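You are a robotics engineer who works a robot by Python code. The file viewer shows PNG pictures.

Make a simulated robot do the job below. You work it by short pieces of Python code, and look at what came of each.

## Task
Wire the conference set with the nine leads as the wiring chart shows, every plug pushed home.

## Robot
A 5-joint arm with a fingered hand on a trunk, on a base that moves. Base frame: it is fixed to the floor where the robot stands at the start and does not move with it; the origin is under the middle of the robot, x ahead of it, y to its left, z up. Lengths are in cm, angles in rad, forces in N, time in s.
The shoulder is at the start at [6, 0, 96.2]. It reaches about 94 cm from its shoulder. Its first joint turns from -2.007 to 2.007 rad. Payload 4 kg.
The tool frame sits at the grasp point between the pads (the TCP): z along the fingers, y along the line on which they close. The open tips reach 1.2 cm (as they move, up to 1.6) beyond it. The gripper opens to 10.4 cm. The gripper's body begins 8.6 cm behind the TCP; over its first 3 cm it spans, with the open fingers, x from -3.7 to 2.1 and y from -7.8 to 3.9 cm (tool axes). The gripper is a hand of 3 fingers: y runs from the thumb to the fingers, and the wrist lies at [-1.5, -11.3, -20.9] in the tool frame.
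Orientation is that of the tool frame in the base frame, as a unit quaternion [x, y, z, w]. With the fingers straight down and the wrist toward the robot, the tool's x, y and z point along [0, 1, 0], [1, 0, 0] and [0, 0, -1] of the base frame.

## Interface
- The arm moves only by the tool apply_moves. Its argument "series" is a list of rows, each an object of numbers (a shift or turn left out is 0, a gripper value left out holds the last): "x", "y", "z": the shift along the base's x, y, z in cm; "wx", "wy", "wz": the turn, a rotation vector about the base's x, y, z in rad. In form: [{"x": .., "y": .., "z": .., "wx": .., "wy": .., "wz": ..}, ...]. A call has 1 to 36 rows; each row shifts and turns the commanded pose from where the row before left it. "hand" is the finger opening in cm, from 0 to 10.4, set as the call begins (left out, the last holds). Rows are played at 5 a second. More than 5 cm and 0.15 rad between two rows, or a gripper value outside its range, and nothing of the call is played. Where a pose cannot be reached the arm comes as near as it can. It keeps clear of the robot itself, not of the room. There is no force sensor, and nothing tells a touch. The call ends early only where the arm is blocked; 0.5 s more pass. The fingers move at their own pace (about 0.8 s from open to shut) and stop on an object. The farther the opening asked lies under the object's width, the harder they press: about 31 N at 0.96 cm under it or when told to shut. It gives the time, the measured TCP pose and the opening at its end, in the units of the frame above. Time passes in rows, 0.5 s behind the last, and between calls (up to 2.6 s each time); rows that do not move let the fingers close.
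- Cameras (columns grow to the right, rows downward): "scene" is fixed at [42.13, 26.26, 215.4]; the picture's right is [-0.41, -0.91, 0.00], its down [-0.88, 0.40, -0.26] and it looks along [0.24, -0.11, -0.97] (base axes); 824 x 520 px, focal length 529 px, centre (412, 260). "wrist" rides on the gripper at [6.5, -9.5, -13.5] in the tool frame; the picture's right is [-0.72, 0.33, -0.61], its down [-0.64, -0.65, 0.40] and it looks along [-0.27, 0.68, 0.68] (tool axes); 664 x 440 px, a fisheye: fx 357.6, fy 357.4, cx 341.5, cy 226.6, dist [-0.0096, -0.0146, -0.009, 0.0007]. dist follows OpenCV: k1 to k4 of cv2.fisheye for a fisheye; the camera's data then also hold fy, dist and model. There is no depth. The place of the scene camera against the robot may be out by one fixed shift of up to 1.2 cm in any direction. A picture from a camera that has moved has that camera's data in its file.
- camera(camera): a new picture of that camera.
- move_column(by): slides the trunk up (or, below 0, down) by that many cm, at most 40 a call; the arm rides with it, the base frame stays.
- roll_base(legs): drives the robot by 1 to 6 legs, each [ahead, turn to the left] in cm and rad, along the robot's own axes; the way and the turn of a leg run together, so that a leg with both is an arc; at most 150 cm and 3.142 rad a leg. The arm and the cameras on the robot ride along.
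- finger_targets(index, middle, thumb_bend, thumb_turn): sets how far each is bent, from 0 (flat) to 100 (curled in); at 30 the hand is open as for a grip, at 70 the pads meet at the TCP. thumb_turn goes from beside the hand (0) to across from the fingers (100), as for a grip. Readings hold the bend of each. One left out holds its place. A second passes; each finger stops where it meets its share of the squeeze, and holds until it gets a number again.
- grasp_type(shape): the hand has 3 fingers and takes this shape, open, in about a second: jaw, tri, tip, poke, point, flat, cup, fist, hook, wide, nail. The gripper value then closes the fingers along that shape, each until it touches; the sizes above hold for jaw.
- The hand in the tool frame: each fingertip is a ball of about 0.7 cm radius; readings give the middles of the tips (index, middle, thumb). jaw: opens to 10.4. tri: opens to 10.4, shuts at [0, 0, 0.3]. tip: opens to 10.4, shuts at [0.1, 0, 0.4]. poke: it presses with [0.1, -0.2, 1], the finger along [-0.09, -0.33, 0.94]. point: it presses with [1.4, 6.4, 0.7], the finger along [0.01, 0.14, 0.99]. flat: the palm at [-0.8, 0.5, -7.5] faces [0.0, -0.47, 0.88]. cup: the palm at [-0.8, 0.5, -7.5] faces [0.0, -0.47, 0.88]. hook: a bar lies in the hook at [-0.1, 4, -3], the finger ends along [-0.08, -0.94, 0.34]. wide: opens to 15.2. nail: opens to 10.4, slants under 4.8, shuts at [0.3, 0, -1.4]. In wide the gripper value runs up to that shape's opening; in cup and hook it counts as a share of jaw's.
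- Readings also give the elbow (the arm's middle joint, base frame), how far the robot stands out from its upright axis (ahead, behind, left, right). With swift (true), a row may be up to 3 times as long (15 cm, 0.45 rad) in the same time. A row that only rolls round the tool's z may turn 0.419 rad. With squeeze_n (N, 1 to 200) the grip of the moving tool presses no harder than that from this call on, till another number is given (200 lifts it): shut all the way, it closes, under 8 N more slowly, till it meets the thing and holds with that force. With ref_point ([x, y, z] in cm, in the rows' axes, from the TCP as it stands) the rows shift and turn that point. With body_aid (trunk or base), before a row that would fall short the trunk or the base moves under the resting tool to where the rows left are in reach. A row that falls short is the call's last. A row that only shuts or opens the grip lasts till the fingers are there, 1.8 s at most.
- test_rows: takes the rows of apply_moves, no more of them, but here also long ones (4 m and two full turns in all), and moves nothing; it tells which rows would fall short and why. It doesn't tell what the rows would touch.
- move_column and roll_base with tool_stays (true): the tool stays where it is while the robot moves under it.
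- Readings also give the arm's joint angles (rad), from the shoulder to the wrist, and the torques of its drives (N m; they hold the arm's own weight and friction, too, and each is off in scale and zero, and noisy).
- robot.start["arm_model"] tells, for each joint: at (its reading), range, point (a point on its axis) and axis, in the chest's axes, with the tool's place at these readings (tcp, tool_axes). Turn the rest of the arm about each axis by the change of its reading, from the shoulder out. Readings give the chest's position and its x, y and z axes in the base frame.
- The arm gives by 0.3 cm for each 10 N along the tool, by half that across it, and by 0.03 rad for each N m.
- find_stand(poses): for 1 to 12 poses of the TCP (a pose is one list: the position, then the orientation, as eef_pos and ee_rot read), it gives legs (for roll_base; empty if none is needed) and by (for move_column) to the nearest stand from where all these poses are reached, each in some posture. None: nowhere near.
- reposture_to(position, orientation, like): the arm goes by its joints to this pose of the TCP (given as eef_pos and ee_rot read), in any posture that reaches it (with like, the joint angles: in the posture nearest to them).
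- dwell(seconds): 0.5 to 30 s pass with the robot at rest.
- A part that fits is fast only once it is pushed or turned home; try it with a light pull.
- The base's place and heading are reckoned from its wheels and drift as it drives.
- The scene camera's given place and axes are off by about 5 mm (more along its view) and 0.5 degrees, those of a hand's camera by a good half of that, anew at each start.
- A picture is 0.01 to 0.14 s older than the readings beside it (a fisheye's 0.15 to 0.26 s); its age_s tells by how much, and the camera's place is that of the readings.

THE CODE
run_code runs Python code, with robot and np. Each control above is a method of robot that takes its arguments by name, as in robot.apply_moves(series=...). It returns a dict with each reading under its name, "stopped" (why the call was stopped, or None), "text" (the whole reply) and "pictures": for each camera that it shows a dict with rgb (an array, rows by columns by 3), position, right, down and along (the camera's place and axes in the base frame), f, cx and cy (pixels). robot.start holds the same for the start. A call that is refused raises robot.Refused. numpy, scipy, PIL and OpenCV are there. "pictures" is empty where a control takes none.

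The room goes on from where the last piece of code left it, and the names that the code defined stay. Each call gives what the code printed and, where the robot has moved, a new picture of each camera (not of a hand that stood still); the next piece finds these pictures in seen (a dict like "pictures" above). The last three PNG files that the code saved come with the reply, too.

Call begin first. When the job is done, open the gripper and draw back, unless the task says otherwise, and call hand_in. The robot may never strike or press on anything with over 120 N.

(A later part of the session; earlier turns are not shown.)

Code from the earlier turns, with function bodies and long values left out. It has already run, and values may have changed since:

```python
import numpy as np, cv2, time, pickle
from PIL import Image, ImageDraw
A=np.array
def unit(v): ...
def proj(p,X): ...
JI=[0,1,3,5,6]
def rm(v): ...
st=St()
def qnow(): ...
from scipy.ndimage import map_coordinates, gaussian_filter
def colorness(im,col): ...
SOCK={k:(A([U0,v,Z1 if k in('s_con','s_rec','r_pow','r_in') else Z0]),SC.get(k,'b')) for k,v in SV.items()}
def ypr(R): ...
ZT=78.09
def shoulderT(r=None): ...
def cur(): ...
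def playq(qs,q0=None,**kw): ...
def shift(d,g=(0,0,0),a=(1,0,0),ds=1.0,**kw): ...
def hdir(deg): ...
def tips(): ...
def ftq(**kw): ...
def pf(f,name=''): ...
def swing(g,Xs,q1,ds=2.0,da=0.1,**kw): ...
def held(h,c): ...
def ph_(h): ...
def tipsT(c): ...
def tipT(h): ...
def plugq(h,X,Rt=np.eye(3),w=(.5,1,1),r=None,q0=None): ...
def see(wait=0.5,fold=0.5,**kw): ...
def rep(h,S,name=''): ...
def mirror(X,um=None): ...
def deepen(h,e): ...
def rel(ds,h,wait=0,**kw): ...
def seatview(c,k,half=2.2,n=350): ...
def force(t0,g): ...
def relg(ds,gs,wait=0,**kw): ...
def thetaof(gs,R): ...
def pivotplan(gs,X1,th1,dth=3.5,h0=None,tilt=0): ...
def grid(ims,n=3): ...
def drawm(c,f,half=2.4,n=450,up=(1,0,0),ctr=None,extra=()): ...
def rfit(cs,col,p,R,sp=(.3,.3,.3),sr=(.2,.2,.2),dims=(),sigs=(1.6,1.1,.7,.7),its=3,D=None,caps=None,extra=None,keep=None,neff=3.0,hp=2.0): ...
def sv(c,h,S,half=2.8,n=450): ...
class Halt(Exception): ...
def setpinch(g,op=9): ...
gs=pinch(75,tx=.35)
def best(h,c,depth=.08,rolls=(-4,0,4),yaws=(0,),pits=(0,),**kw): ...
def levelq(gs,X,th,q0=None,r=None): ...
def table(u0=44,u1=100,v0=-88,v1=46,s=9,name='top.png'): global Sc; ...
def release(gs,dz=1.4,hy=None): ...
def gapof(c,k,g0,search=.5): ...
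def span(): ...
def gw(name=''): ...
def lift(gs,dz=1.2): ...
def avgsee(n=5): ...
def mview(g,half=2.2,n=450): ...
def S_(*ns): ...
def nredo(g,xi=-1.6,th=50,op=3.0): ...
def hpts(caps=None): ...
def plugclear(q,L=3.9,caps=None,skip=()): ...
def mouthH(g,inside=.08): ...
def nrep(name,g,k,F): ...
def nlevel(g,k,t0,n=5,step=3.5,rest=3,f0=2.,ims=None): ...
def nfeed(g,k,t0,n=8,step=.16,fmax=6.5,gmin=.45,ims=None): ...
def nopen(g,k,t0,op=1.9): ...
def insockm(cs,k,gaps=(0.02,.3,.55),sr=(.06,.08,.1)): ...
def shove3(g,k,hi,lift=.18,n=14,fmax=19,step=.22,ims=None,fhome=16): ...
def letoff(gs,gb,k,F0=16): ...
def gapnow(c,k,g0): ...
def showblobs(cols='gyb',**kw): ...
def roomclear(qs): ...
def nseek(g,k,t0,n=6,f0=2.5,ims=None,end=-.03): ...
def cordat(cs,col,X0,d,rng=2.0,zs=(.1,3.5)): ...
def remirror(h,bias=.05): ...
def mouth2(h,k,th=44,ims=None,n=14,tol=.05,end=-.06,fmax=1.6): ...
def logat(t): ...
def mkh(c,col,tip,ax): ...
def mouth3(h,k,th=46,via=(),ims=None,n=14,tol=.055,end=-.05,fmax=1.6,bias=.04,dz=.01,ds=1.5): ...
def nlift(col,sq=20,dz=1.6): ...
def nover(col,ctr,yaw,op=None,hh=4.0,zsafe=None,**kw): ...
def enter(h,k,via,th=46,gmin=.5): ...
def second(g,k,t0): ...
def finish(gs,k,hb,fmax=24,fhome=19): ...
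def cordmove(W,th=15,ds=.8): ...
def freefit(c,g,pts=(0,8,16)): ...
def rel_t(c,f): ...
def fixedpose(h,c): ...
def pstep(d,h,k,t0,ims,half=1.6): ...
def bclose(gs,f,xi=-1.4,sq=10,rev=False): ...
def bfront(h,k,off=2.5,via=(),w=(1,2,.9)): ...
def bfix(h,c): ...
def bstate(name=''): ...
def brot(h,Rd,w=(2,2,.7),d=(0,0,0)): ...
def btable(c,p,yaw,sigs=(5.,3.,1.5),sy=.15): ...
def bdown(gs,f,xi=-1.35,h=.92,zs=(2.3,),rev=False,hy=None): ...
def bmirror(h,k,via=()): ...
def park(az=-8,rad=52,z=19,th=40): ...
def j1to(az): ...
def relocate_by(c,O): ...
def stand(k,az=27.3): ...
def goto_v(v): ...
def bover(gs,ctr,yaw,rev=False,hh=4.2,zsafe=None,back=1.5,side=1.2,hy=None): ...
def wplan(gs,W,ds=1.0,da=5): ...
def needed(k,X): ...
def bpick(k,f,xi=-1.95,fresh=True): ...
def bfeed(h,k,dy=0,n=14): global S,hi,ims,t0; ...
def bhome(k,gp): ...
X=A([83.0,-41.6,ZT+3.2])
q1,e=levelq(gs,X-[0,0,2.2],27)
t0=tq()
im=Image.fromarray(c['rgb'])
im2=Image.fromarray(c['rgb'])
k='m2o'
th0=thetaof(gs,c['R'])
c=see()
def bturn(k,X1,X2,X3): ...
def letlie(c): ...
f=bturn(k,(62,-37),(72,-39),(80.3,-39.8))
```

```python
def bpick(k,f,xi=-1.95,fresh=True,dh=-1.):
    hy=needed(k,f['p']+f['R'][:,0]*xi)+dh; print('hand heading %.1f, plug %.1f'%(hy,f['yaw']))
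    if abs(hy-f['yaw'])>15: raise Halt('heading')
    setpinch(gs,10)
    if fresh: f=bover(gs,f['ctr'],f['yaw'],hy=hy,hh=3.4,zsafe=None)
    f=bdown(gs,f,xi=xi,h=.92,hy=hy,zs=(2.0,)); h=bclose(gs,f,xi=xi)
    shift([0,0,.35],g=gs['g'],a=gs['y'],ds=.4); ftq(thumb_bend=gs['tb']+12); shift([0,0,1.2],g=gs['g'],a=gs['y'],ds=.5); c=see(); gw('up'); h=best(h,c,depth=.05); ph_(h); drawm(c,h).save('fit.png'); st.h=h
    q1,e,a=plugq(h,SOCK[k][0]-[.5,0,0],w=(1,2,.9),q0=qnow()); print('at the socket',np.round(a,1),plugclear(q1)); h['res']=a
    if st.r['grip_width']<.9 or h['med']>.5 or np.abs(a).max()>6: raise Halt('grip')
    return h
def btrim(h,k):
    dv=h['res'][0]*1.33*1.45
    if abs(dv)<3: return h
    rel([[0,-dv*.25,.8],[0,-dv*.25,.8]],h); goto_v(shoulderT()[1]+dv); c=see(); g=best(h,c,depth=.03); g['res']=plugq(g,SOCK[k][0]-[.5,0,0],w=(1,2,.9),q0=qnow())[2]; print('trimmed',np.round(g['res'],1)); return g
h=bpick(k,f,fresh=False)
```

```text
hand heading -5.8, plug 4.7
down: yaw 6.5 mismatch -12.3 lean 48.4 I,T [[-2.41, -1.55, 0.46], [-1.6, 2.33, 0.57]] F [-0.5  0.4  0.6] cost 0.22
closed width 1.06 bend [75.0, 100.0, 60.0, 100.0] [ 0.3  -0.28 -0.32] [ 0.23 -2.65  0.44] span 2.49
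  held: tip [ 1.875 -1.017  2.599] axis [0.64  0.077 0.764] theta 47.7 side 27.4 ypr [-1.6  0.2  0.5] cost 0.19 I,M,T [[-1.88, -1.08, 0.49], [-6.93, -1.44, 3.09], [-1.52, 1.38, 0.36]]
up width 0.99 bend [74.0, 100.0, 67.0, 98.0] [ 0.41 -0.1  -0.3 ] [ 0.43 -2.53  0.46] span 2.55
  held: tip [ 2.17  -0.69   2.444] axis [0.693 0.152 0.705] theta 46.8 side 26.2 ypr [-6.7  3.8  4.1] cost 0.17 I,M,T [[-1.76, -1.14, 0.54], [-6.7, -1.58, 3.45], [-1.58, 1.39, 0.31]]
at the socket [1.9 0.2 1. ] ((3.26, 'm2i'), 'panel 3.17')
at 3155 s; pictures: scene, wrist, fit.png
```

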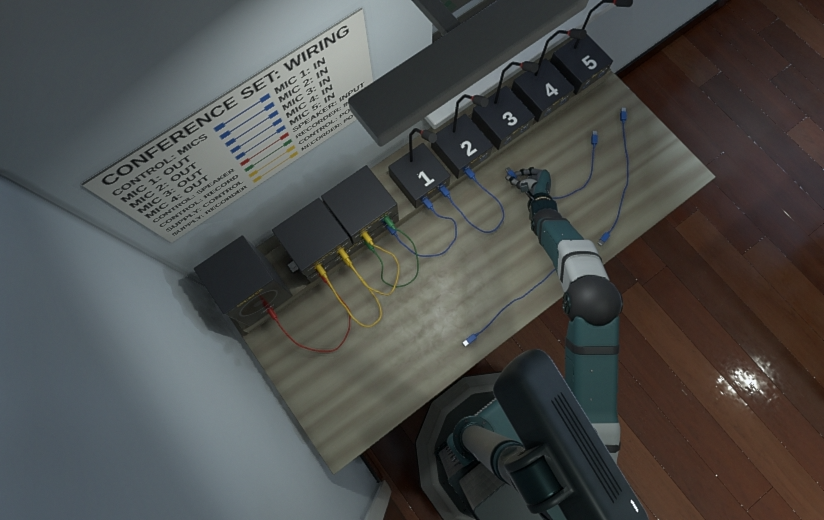

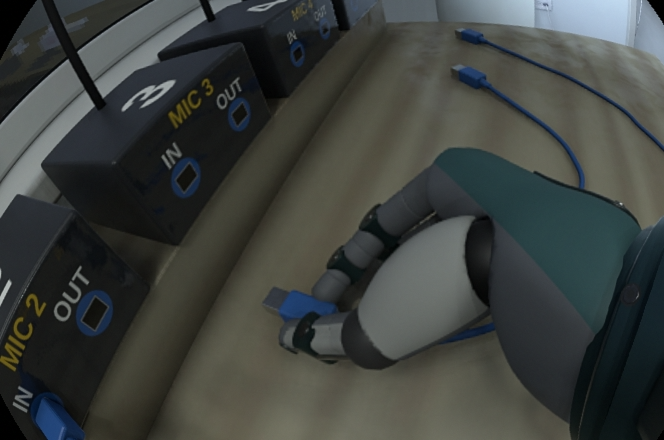

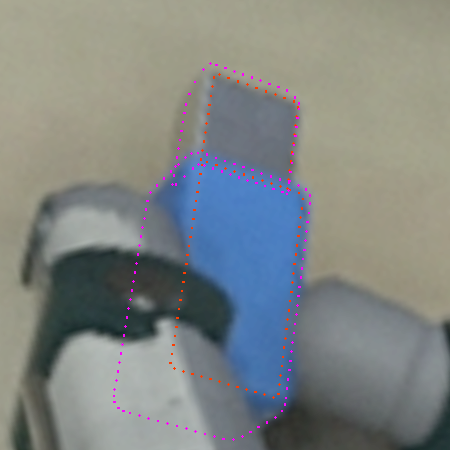

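```python
S=SOCK[k][0]; h=bmirror(h,k,via=[(83,-38,84)]); gw()
```

```text
[1.3 0.1 0.7] rows 7 zmin 78.7 umax 83.3 vmax -25.8 8.3 ((4.11, 'm2i'), 'panel 5.19')
 width 0.99 bend [74.0, 100.0, 67.0, 98.0] [ 0.41 -0.1  -0.3 ] [ 0.43 -2.53  0.46] span 2.55
 tip-socket [-2.56 -0.08  0.07] ypr [-0.7 -0.4 -7.9] tipH [ 2.13 -0.59  2.4 ] cost 0.22 tq [  0.74 -14.37  -4.73  -1.28] rings 4
   mirror e 0.19 contrast 3 text -8 at z 88.14 [ 8  8  7  6  7  8 11  8 -1  0  6  8  5  3  4  5  5  5  4  4  4]
 tip-socket [-0.92  0.    0.01] ypr [-3.3  1.  -1. ] tipH [ 2.19 -0.62  2.4 ] cost 0.20 tq [  0.85 -14.97  -4.84  -1.27] rings 2
   mirror e 0.07 contrast 7 text -2 at z 88.06 [ 8  7  6  7  9 11  3 -3  0 10 11  6  3  4  5  5  4  4  4  4  4]
 tip-socket [-0.72  0.01 -0.1 ] ypr [-2.9  1.9 -0.7] tipH [ 2.19 -0.59  2.45] cost 0.19 tq [  0.79 -15.16  -4.9   -1.26] rings 3
 width 0.99 bend [74.0, 100.0, 67.0, 98.0] [ 0.41 -0.1  -0.3 ] [ 0.43 -2.53  0.46] span 2.55
at 3160 s; pictures: scene, wrist, fit.png
```

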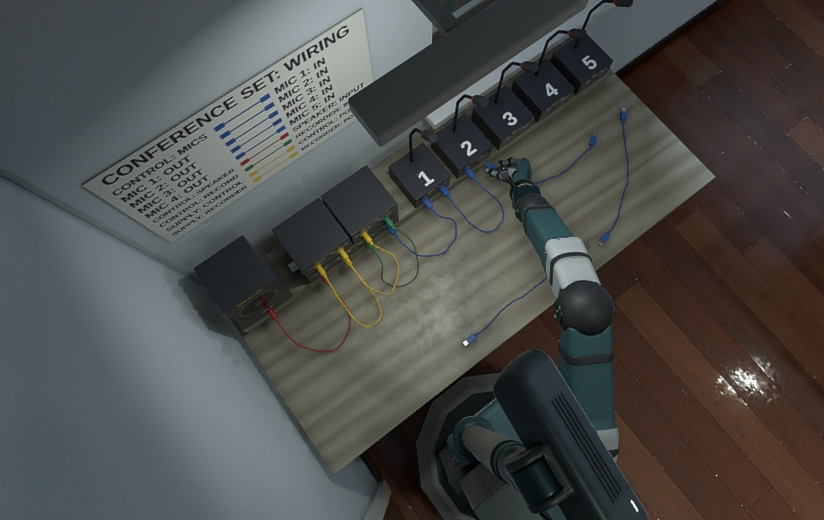

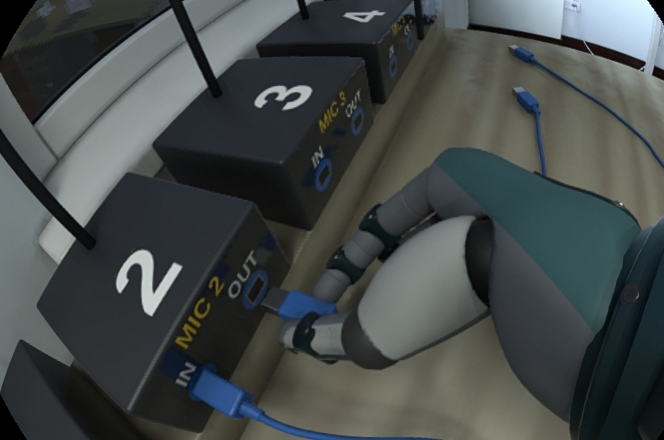

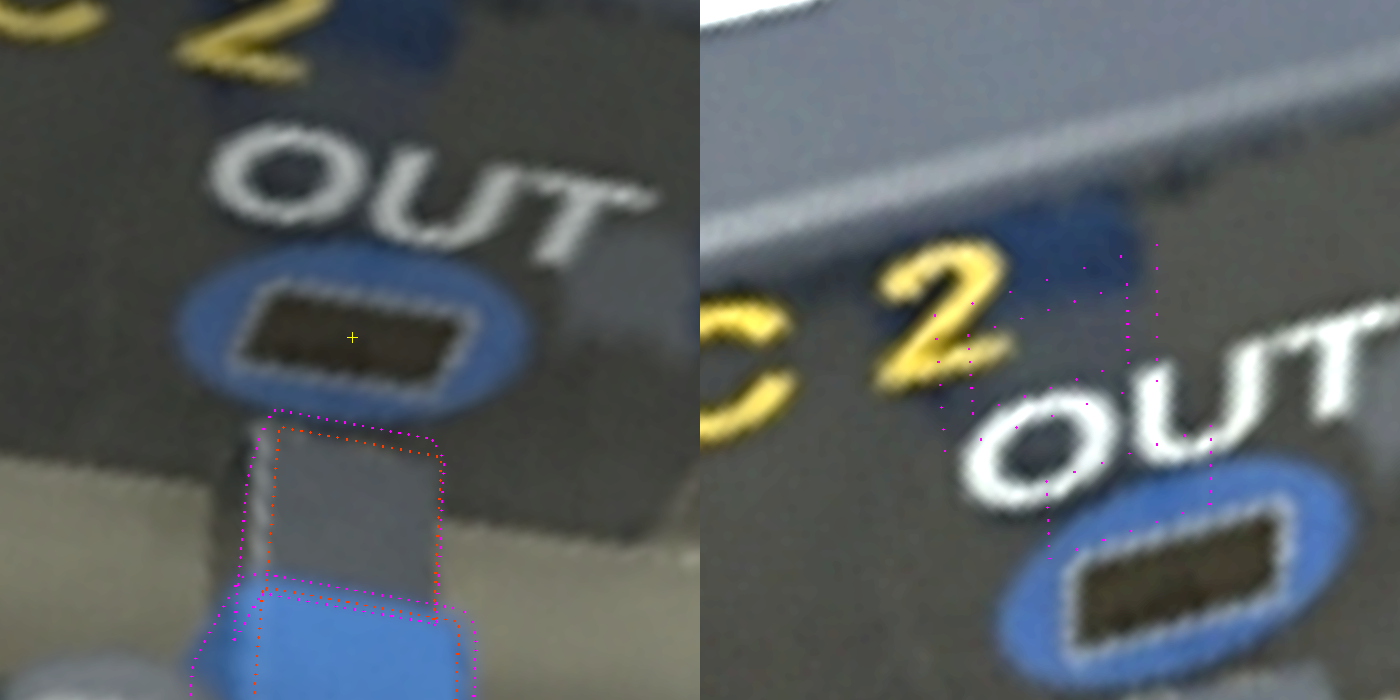

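```python
c=avgsee(5); h=bfix(h,c); out=[]; w=unit(h['p']-c['position']); d0=(h['p']-c['position'])@w
for rl in (-4,0,4,8,12):
    y_,p_,r_=ypr(h['R']); R1=h['R']@rm([np.radians(rl-r_),0,0])
    x=held(rfit([c],'b',h['p'],R1,sr=(.001,.03,.08),sigs=(1.3,.9,.7),extra=lambda p_,R_:[((p_-c['position'])@w-d0)/.003]),c); out.append(x); print(rl,np.round(ypr(x['R']),1),np.round(tipT(x)-S,2),'cost %.3f'%x['med'],x['n'])
grid([drawm(c,x,half=1.9,n=600) for x in out[1:4]],3).save('fit.png'); S_('rfit')
```

```text
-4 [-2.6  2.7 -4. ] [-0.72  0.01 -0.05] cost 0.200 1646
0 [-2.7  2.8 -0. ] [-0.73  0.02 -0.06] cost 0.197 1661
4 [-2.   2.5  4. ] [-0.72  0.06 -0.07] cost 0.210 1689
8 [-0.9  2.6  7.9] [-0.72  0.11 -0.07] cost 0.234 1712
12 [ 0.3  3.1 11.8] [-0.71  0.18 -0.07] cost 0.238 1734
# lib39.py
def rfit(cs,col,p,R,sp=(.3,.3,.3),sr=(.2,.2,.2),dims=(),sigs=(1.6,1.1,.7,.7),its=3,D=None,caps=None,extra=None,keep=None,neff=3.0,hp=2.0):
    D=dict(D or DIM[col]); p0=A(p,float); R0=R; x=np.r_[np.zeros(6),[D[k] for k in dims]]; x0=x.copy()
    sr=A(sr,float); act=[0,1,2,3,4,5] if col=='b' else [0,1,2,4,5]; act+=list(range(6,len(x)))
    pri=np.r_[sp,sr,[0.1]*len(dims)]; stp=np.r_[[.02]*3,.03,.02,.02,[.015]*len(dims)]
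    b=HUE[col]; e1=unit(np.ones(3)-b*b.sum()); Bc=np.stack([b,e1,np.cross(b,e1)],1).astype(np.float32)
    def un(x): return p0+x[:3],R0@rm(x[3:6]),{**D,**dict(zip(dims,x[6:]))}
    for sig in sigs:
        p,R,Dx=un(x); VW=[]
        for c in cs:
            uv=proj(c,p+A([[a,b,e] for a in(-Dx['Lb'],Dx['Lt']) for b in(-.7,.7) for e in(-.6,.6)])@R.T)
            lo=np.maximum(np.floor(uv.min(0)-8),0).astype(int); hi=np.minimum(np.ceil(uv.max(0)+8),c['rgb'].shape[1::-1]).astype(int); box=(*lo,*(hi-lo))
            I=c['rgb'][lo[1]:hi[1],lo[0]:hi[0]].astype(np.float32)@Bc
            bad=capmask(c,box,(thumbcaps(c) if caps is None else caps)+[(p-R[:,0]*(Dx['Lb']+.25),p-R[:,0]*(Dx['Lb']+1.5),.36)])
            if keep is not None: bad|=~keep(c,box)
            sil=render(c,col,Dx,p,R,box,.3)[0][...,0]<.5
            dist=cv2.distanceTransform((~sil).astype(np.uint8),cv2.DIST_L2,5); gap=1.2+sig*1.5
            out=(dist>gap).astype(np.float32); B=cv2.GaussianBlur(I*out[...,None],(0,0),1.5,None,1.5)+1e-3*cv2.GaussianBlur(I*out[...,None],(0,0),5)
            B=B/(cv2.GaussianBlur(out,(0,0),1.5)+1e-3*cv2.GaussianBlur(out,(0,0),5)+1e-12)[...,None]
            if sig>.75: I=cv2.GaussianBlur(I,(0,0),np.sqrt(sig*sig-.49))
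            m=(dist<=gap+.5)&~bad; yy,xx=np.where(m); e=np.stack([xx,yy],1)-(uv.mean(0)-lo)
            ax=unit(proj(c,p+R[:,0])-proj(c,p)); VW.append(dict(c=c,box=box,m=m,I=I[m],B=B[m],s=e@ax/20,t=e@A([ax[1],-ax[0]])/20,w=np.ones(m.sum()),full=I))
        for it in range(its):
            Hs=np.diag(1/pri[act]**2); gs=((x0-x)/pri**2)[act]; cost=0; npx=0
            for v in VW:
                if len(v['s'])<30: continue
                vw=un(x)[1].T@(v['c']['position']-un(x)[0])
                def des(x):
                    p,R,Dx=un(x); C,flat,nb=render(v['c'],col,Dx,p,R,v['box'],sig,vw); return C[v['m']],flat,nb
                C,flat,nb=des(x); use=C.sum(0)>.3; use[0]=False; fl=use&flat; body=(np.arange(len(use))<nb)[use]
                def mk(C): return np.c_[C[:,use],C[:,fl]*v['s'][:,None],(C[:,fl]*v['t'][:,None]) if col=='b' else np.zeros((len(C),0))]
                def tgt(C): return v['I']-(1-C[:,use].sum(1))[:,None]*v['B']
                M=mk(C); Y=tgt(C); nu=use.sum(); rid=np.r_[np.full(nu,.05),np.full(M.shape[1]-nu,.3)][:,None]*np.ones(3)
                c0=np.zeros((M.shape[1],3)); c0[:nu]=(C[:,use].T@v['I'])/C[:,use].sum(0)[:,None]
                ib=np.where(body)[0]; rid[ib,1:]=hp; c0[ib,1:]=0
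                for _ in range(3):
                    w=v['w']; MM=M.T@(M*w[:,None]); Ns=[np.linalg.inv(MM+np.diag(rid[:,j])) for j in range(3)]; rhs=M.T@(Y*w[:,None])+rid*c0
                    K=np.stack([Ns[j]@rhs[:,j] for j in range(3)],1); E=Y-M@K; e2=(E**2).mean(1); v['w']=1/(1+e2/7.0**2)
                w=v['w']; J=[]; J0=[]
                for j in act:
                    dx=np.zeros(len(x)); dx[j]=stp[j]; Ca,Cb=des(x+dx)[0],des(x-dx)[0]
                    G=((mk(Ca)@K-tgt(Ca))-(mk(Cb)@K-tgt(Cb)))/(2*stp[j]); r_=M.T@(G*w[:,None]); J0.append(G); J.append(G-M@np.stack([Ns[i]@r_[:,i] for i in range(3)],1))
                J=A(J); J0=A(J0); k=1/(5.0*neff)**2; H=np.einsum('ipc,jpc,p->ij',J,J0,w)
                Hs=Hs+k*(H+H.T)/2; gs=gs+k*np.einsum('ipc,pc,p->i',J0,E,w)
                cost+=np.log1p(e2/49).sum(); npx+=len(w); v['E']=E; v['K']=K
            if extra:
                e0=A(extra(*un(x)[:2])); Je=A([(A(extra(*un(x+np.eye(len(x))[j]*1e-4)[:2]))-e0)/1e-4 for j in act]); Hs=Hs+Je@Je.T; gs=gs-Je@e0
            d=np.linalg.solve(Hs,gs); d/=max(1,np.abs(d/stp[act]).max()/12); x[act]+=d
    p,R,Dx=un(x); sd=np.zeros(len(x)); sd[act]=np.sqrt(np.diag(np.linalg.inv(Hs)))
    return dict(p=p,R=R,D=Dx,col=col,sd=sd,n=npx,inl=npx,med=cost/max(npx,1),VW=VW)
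at 3160 s; pictures: scene, wrist, fit.png
```

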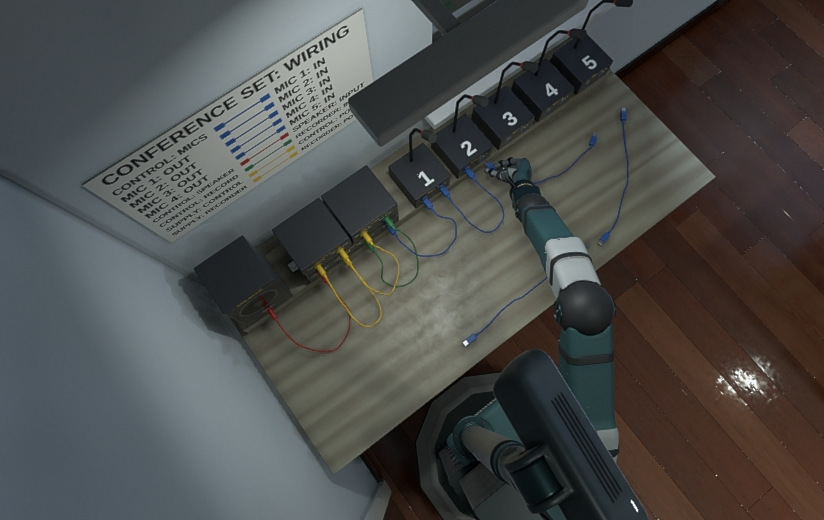

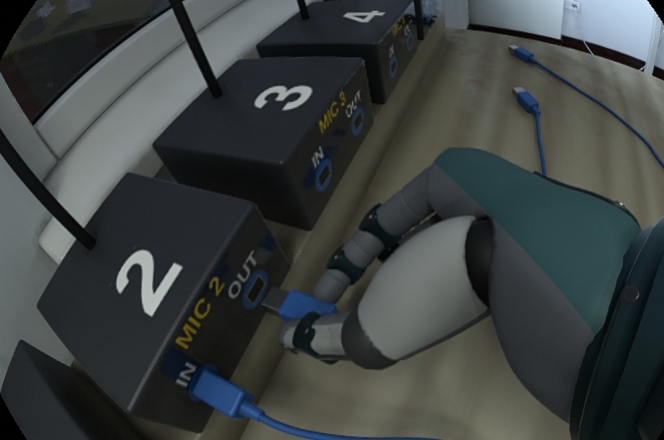

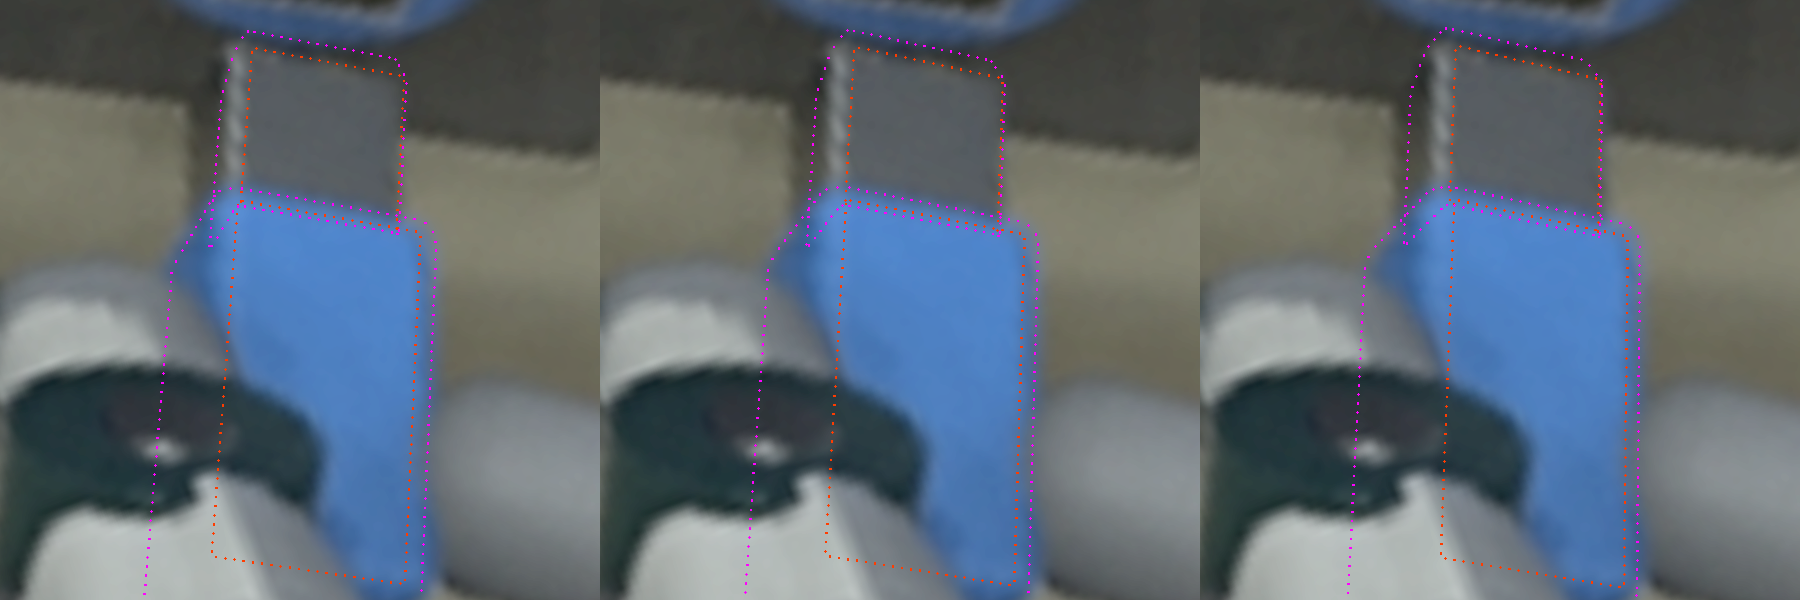

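```python
h=out[2]; h['tx']=gs['tx']; brot(h,rm([np.radians(-4.5),0,0])); c=avgsee(4); h=bfix(h,c); rep(h,S)
d=S-tipT(h); rel([[d[0]-.6,d[1],d[2]]],h); c=avgsee(4); h=bfix(h,c); rep(h,S)
def mirror_right(h,ys=(-.45,-.1)):
    c=h['c']; p,R=h['p'],h['R']; w=unit(p-c['position']); es=np.arange(-.8,.8,.02); Y=np.linspace(*ys,6)
    X=mirror(p+es[:,None,None]*w+R[:,2]*h['D']['ht']+Y[None,:,None]*R[:,1]); uv=proj(c,X).astype(np.float32); V=cv2.remap(c['rgb'].astype(np.float32),uv[...,0],uv[...,1],cv2.INTER_LINEAR)
    C=gaussian_filter(colorness(V,'b').mean(1),1.); j=np.argmax(C*(es<.35)*(es>-.7)); hi_=C[j]; lo=C[min(j+28,len(C)-1)]; m=(hi_+lo)/2
    while j<len(C)-1 and C[j]>m: j+=1
    return float(np.interp(m,[C[j],C[j-1]],[es[j],es[j-1]])),hi_-lo,np.round(C[::4]).astype(int)
print(mirror_right(h))
grid([sv(c,h,S,half=2.2,n=700),mview(h,2.2,700)],2).save('fit.png')
```

```text
turn [-4.4 -0.2  2.9]
 tip-socket [-0.7   0.04 -0.08] ypr [ 0.7  2.4 -0.5] tipH [ 2.18 -0.63  2.46] cost 0.20 tq [  0.79 -15.07  -4.92  -1.29] rings 3
 tip-socket [-0.63  0.03  0.02] ypr [ 0.9  2.9 -0.8] tipH [ 2.2  -0.64  2.46] cost 0.25 tq [  0.75 -14.86  -4.9   -1.29] rings 2
(-0.08328236202252874, np.float64(14.086165429978116), array([13, 16, 19, 20, 20, 20, 19, 18, 16, 13, 10,  7,  5,  5,  5,  4,  4,  4,  4,  3]))
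at 3163 s; pictures: scene, wrist, fit.png
```

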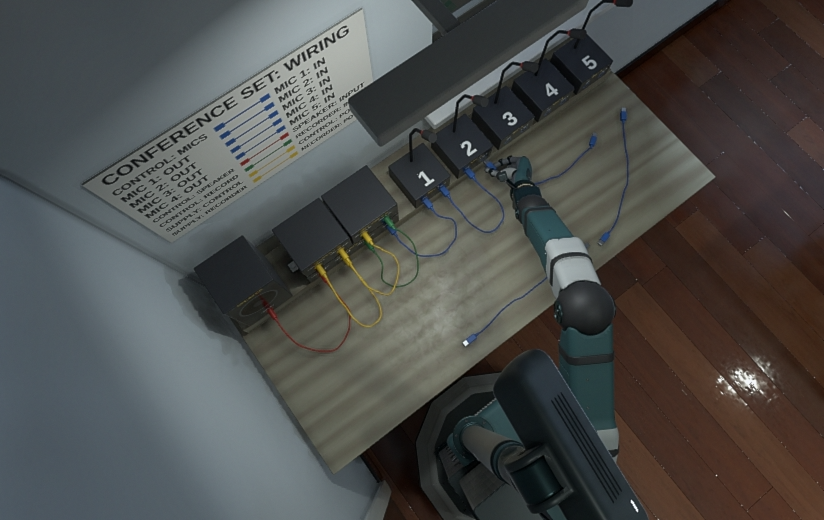

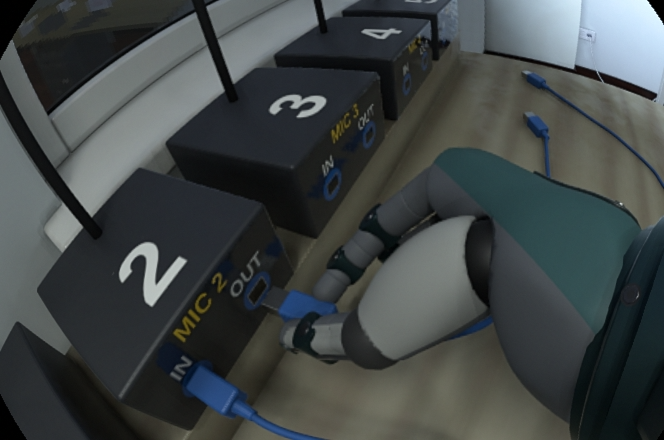

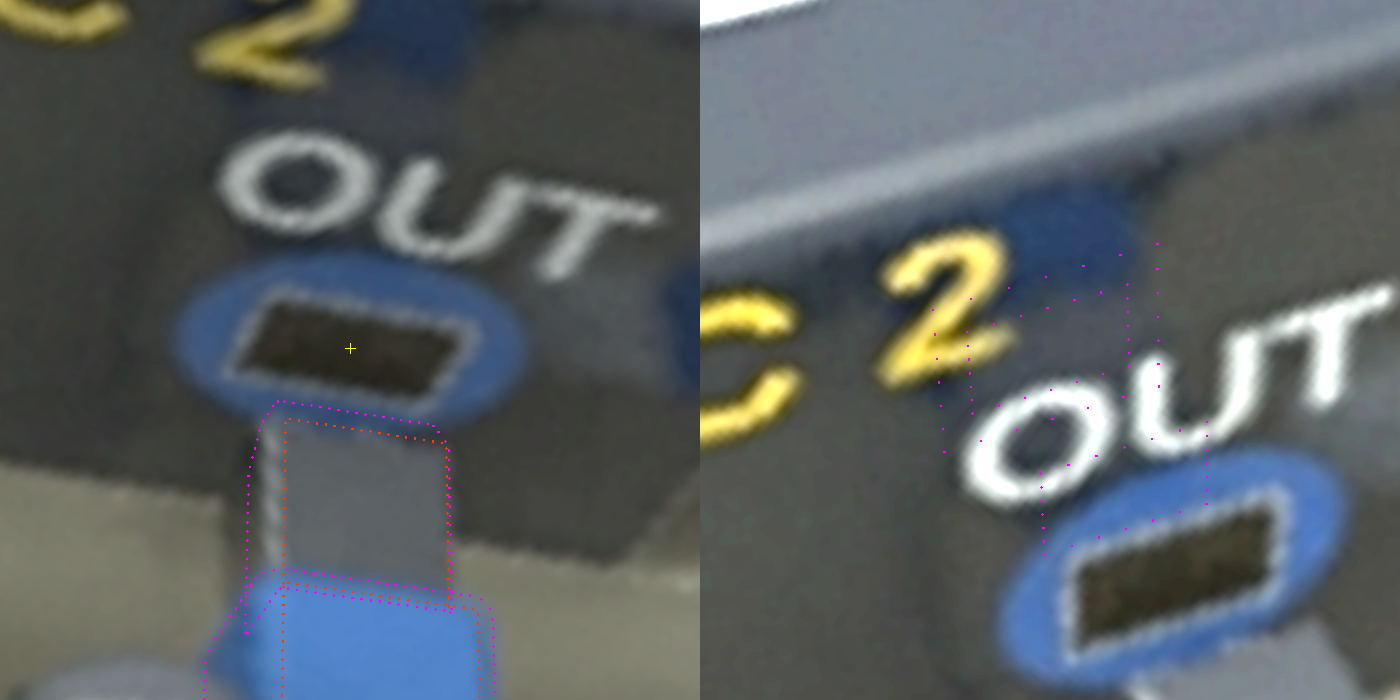

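```python
h=deepen(h,-.06); h['tx']=gs['tx']; gp=bfeed(h,k,dy=-.04)
```

```text
tip-S [-0.35 -0.01  0.04] shift in hand [-0.01  0.   -0.01] width 0.99 F [ 0.  0. -0.] cost 0.22
  tip-S [-0.01  0.03  0.07] shift in hand [0.02 0.01 0.04] width 0.99 F [ 0.2 -0.1 -0.3] cost 0.28
  tip-S [-0.   -0.02  0.04] shift in hand [0.   0.02 0.03] width 0.99 F [ 0.3 -0.3 -0.3] cost 0.28
  tip-S [ 0.11 -0.03 -0.04] shift in hand [-0.03 -0.02 -0.03] width 0.99 F [-0.2  0.2  0.2] cost 0.24
  tip-S [ 0.16 -0.05 -0.11] shift in hand [-0.03 -0.01 -0.04] width 0.99 F [ 0.2 -0.1 -0.2] cost 0.24
start gap 1.29 F [-0.2  0.1  0.1] fingers on body -1.55 w 0.99
push gap 1.11 F [ 1.2  0.4 -0.3] fingers on body -1.61 w 0.99
push gap 1.01 F [ 2.7  0.5 -0.6] fingers on body -1.58 w 0.99
push gap 0.90 F [ 3.7  0.3 -0.7] fingers on body -1.60 w 0.99
push gap 0.73 F [ 3.2  0.1 -0.8] fingers on body -1.61 w 1.0
push gap 0.61 F [ 3.6  0.3 -0.6] fingers on body -1.60 w 1.0
push gap 0.59 F [ 5.   1.1 -0.4] fingers on body -1.59 w 0.99
push gap 0.56 F [ 6.9  1.2 -0.7] fingers on body -1.51 w 0.99
push gap 0.52 F [ 7.3  0.6 -0.7] fingers on body -1.39 w 1.0
push gap 0.51 F [ 7.2  0.1 -0.5] fingers on body -1.29 w 1.0
push gap 0.50 F [ 7.9  0.4 -0.6] fingers on body -1.20 w 1.0
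at 3178 s; pictures: scene, wrist, push.png
```

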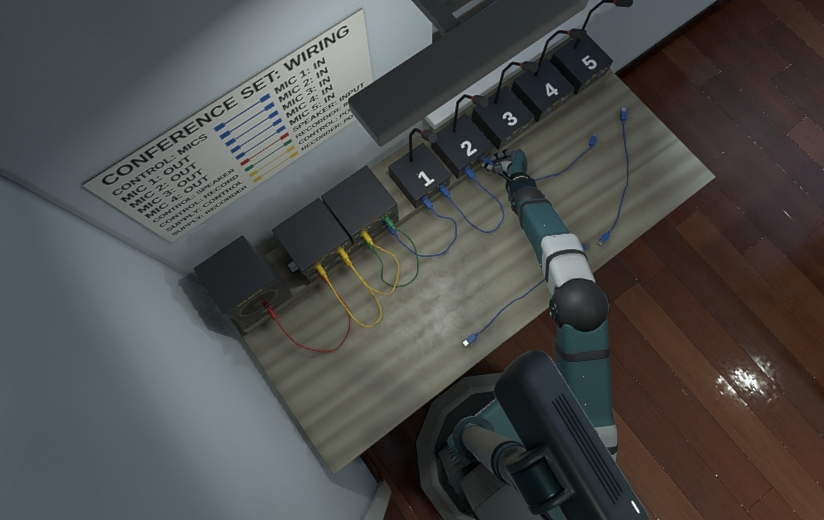

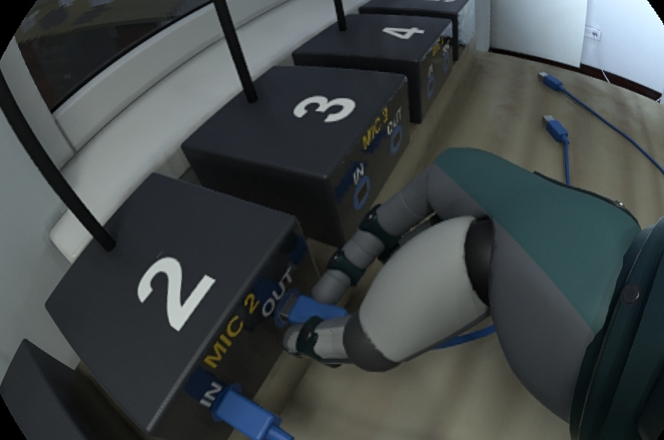

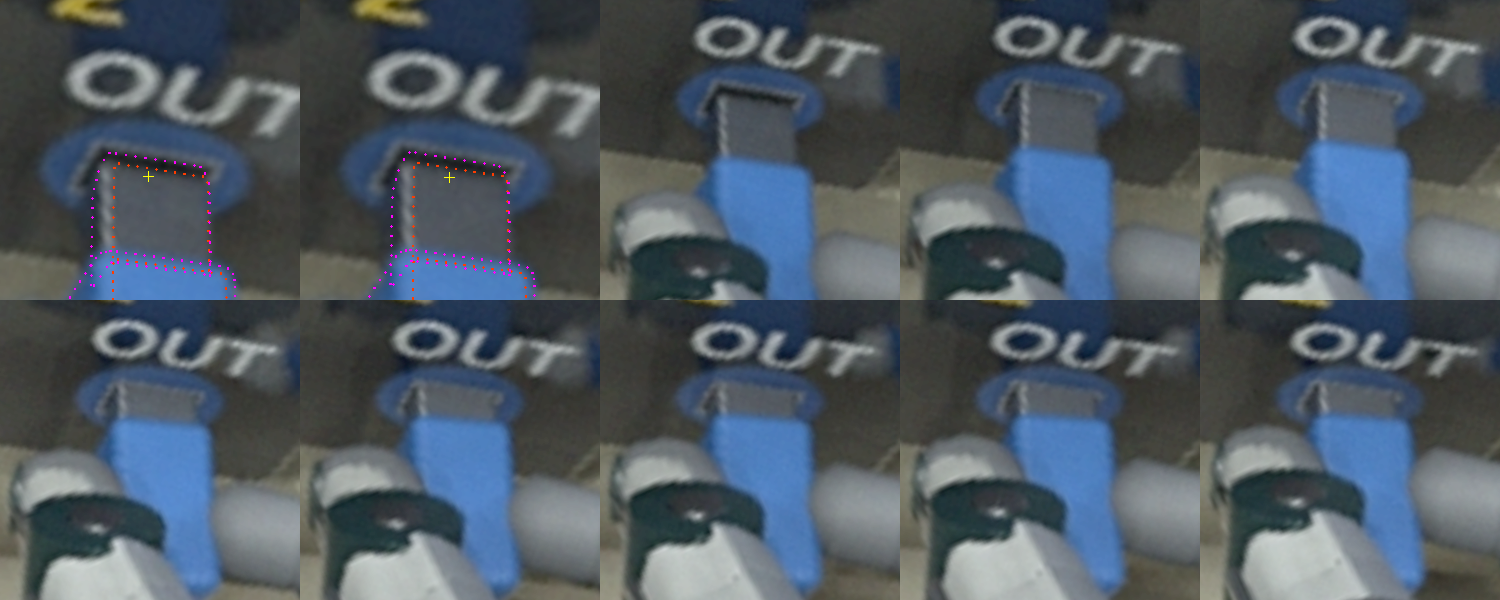

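```python
hv=bhome(k,gp); park(az=-20); table(46,92,-88,-14,s=14)
```

```text
free gap 0.50 ypr [-0.6 -1.1 -0.7] cost 0.17 I,T [[-3.79, -1.82, 0.25], [-3.99, 1.64, 0.07]] 
  boot span 1.68
  push gap 0.57 F [3.1 1.4 0.5] mid [-4.13 -0.42 -0.22] span 1.47
  push gap 0.57 F [7.6 2.2 0.3] mid [-3.97 -0.37 -0.25] span 1.50
  push gap 0.56 F [11.4  3.2  0.7] mid [-3.87 -0.41 -0.32] span 1.66
  push gap 0.55 F [15.7  4.3  0.5] mid [-3.84 -0.41 -0.35] span 1.70
  push gap 0.55 F [19.3  5.4  0.6] mid [-3.84 -0.39 -0.4 ] span 1.67
  push gap 0.54 F [23.2  4.9  0.8] mid [-3.79 -0.4  -0.38] span 1.69
Traceback (most recent call last):
  File "code482", line 1, in <module>
    hv=bhome(k,gp); park(az=-20); table(46,92,-88,-14,s=14)
  File "code472", line 3, in bhome
    if gap>.13: raise Halt('not home')
                ^^^^^^^^^^^^^^^^^^^^^^
Halt: not home
at 3196 s; pictures: scene, wrist, push.png
```

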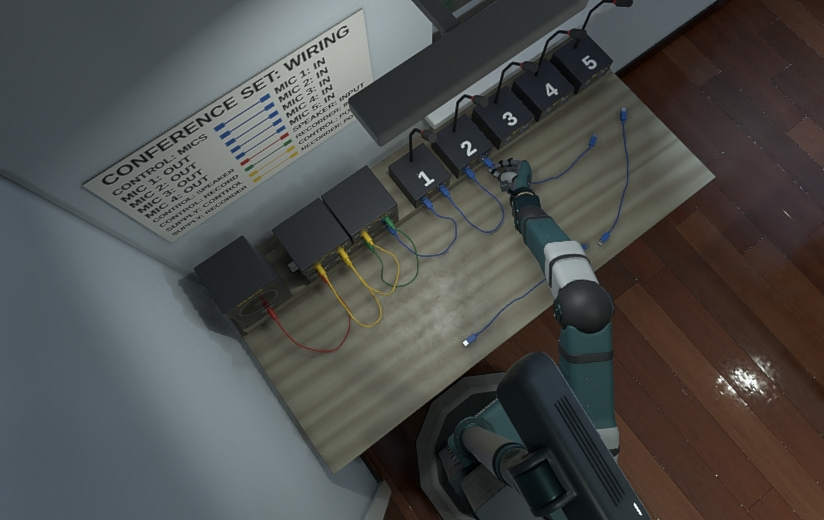

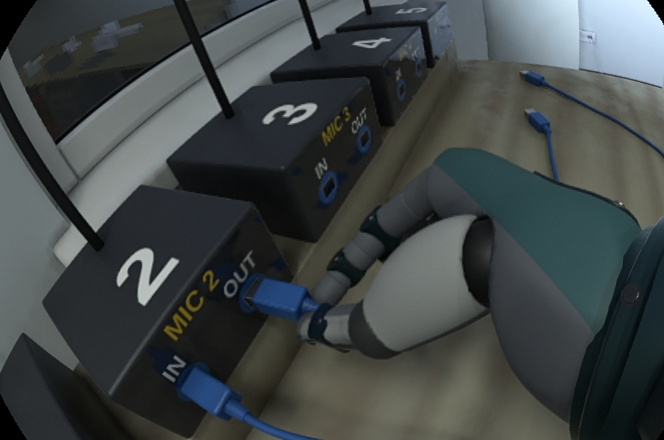

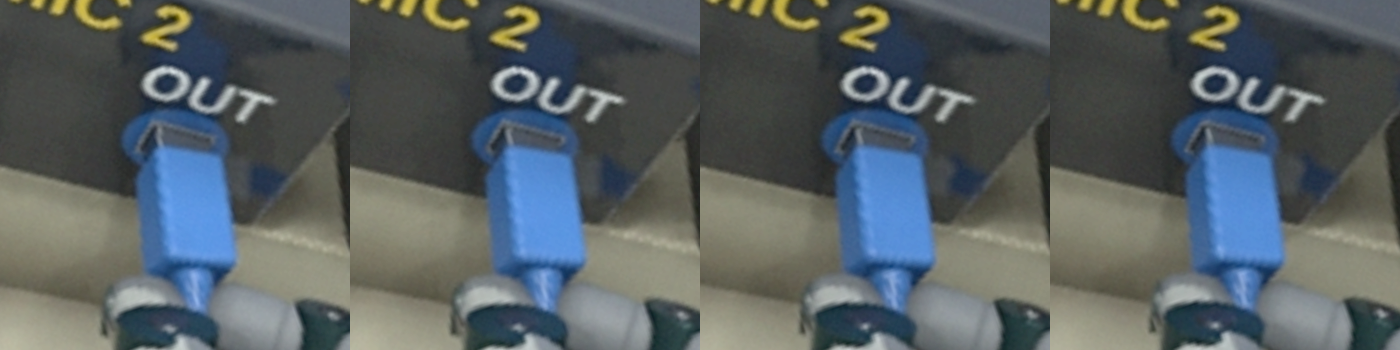

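```python
S=SOCK[k][0]; gb=dict(gs); T=tips(); gb['g']=(T[0]+T[2])/2
relg([[-.35,0,0],[-.35,0,0],[-.3,0,0]],gb); c=see(); 
def bshove(gb,k,gap,n=14,fmax=20,fhome=15.5,aimz=0.0):
    """push by the boot, the pinch kept on the socket's axis"""
    S=SOCK[k][0]; ims=[]; c=see(); t0=tq(); F=np.zeros(3); hist=[]
    mid=lambda:tipsT(c)[[0,2]].mean(0)-S
    for j in range(n):
        hist.append(mid()[1:]-[0,aimz]); e=np.mean(hist[-2:],0) if j>2 else hist[-1]; far=np.linalg.norm(e)>.2 and j<4 and F[0]<5
        lat=np.clip(-e*.65,-.22,.22) if far else np.clip(-e*.3,-.06,.06)-np.clip((F[1:]-A([.1,.02])*F[0])*.012,-.04,.04)
        relg([[.06 if far else .22 if F[0]<12 else .15,*lat]],gb); c=see(); F=force(t0,gb['g']); gap=gapof(c,k,gap-.1,.45)
        print('  push gap %.2f'%gap,'F',np.round(F,1),'mid',np.round(mid(),2),'span %.2f'%span()); ims.append(seatview(c,k,3.5,350))
        if F[0]>fmax or F[2]<-7 or (gap<.1 and F[0]>fhome) or (gap>.25 and F[0]>16) or mid()[0]>-(max(gap,0)+2.7): break
    grid(ims[-4:],4).save('push.png'); return gap,F
print(np.round(tipsT(c)[[0,2]].mean(0)-S,2),gapof(c,k,.55,.4)); gap,F=bshove(gb,k,.55)
```

```text
[-3.82 -0.44 -0.44] 0.5131172420553773
  push gap 0.47 F [1.3 2.1 0.9] mid [-3.85 -0.43 -0.28] span 1.61
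  push gap 0.41 F [2.8 5.1 0.5] mid [-3.85 -0.38 -0.1 ] span 1.51
  push gap 0.39 F [5.8 7.8 1. ] mid [-3.84 -0.32 -0.05] span 1.54
  push gap 0.38 F [10.3  8.3  0.4] mid [-3.82 -0.33  0.  ] span 1.54
  push gap 0.37 F [14.5  9.9  0.5] mid [-3.79 -0.31 -0.01] span 1.54
  push gap 0.35 F [17.2 10.1  0.4] mid [-3.76 -0.32 -0.03] span 1.54
at 3204 s; pictures: scene, wrist, push.png
```

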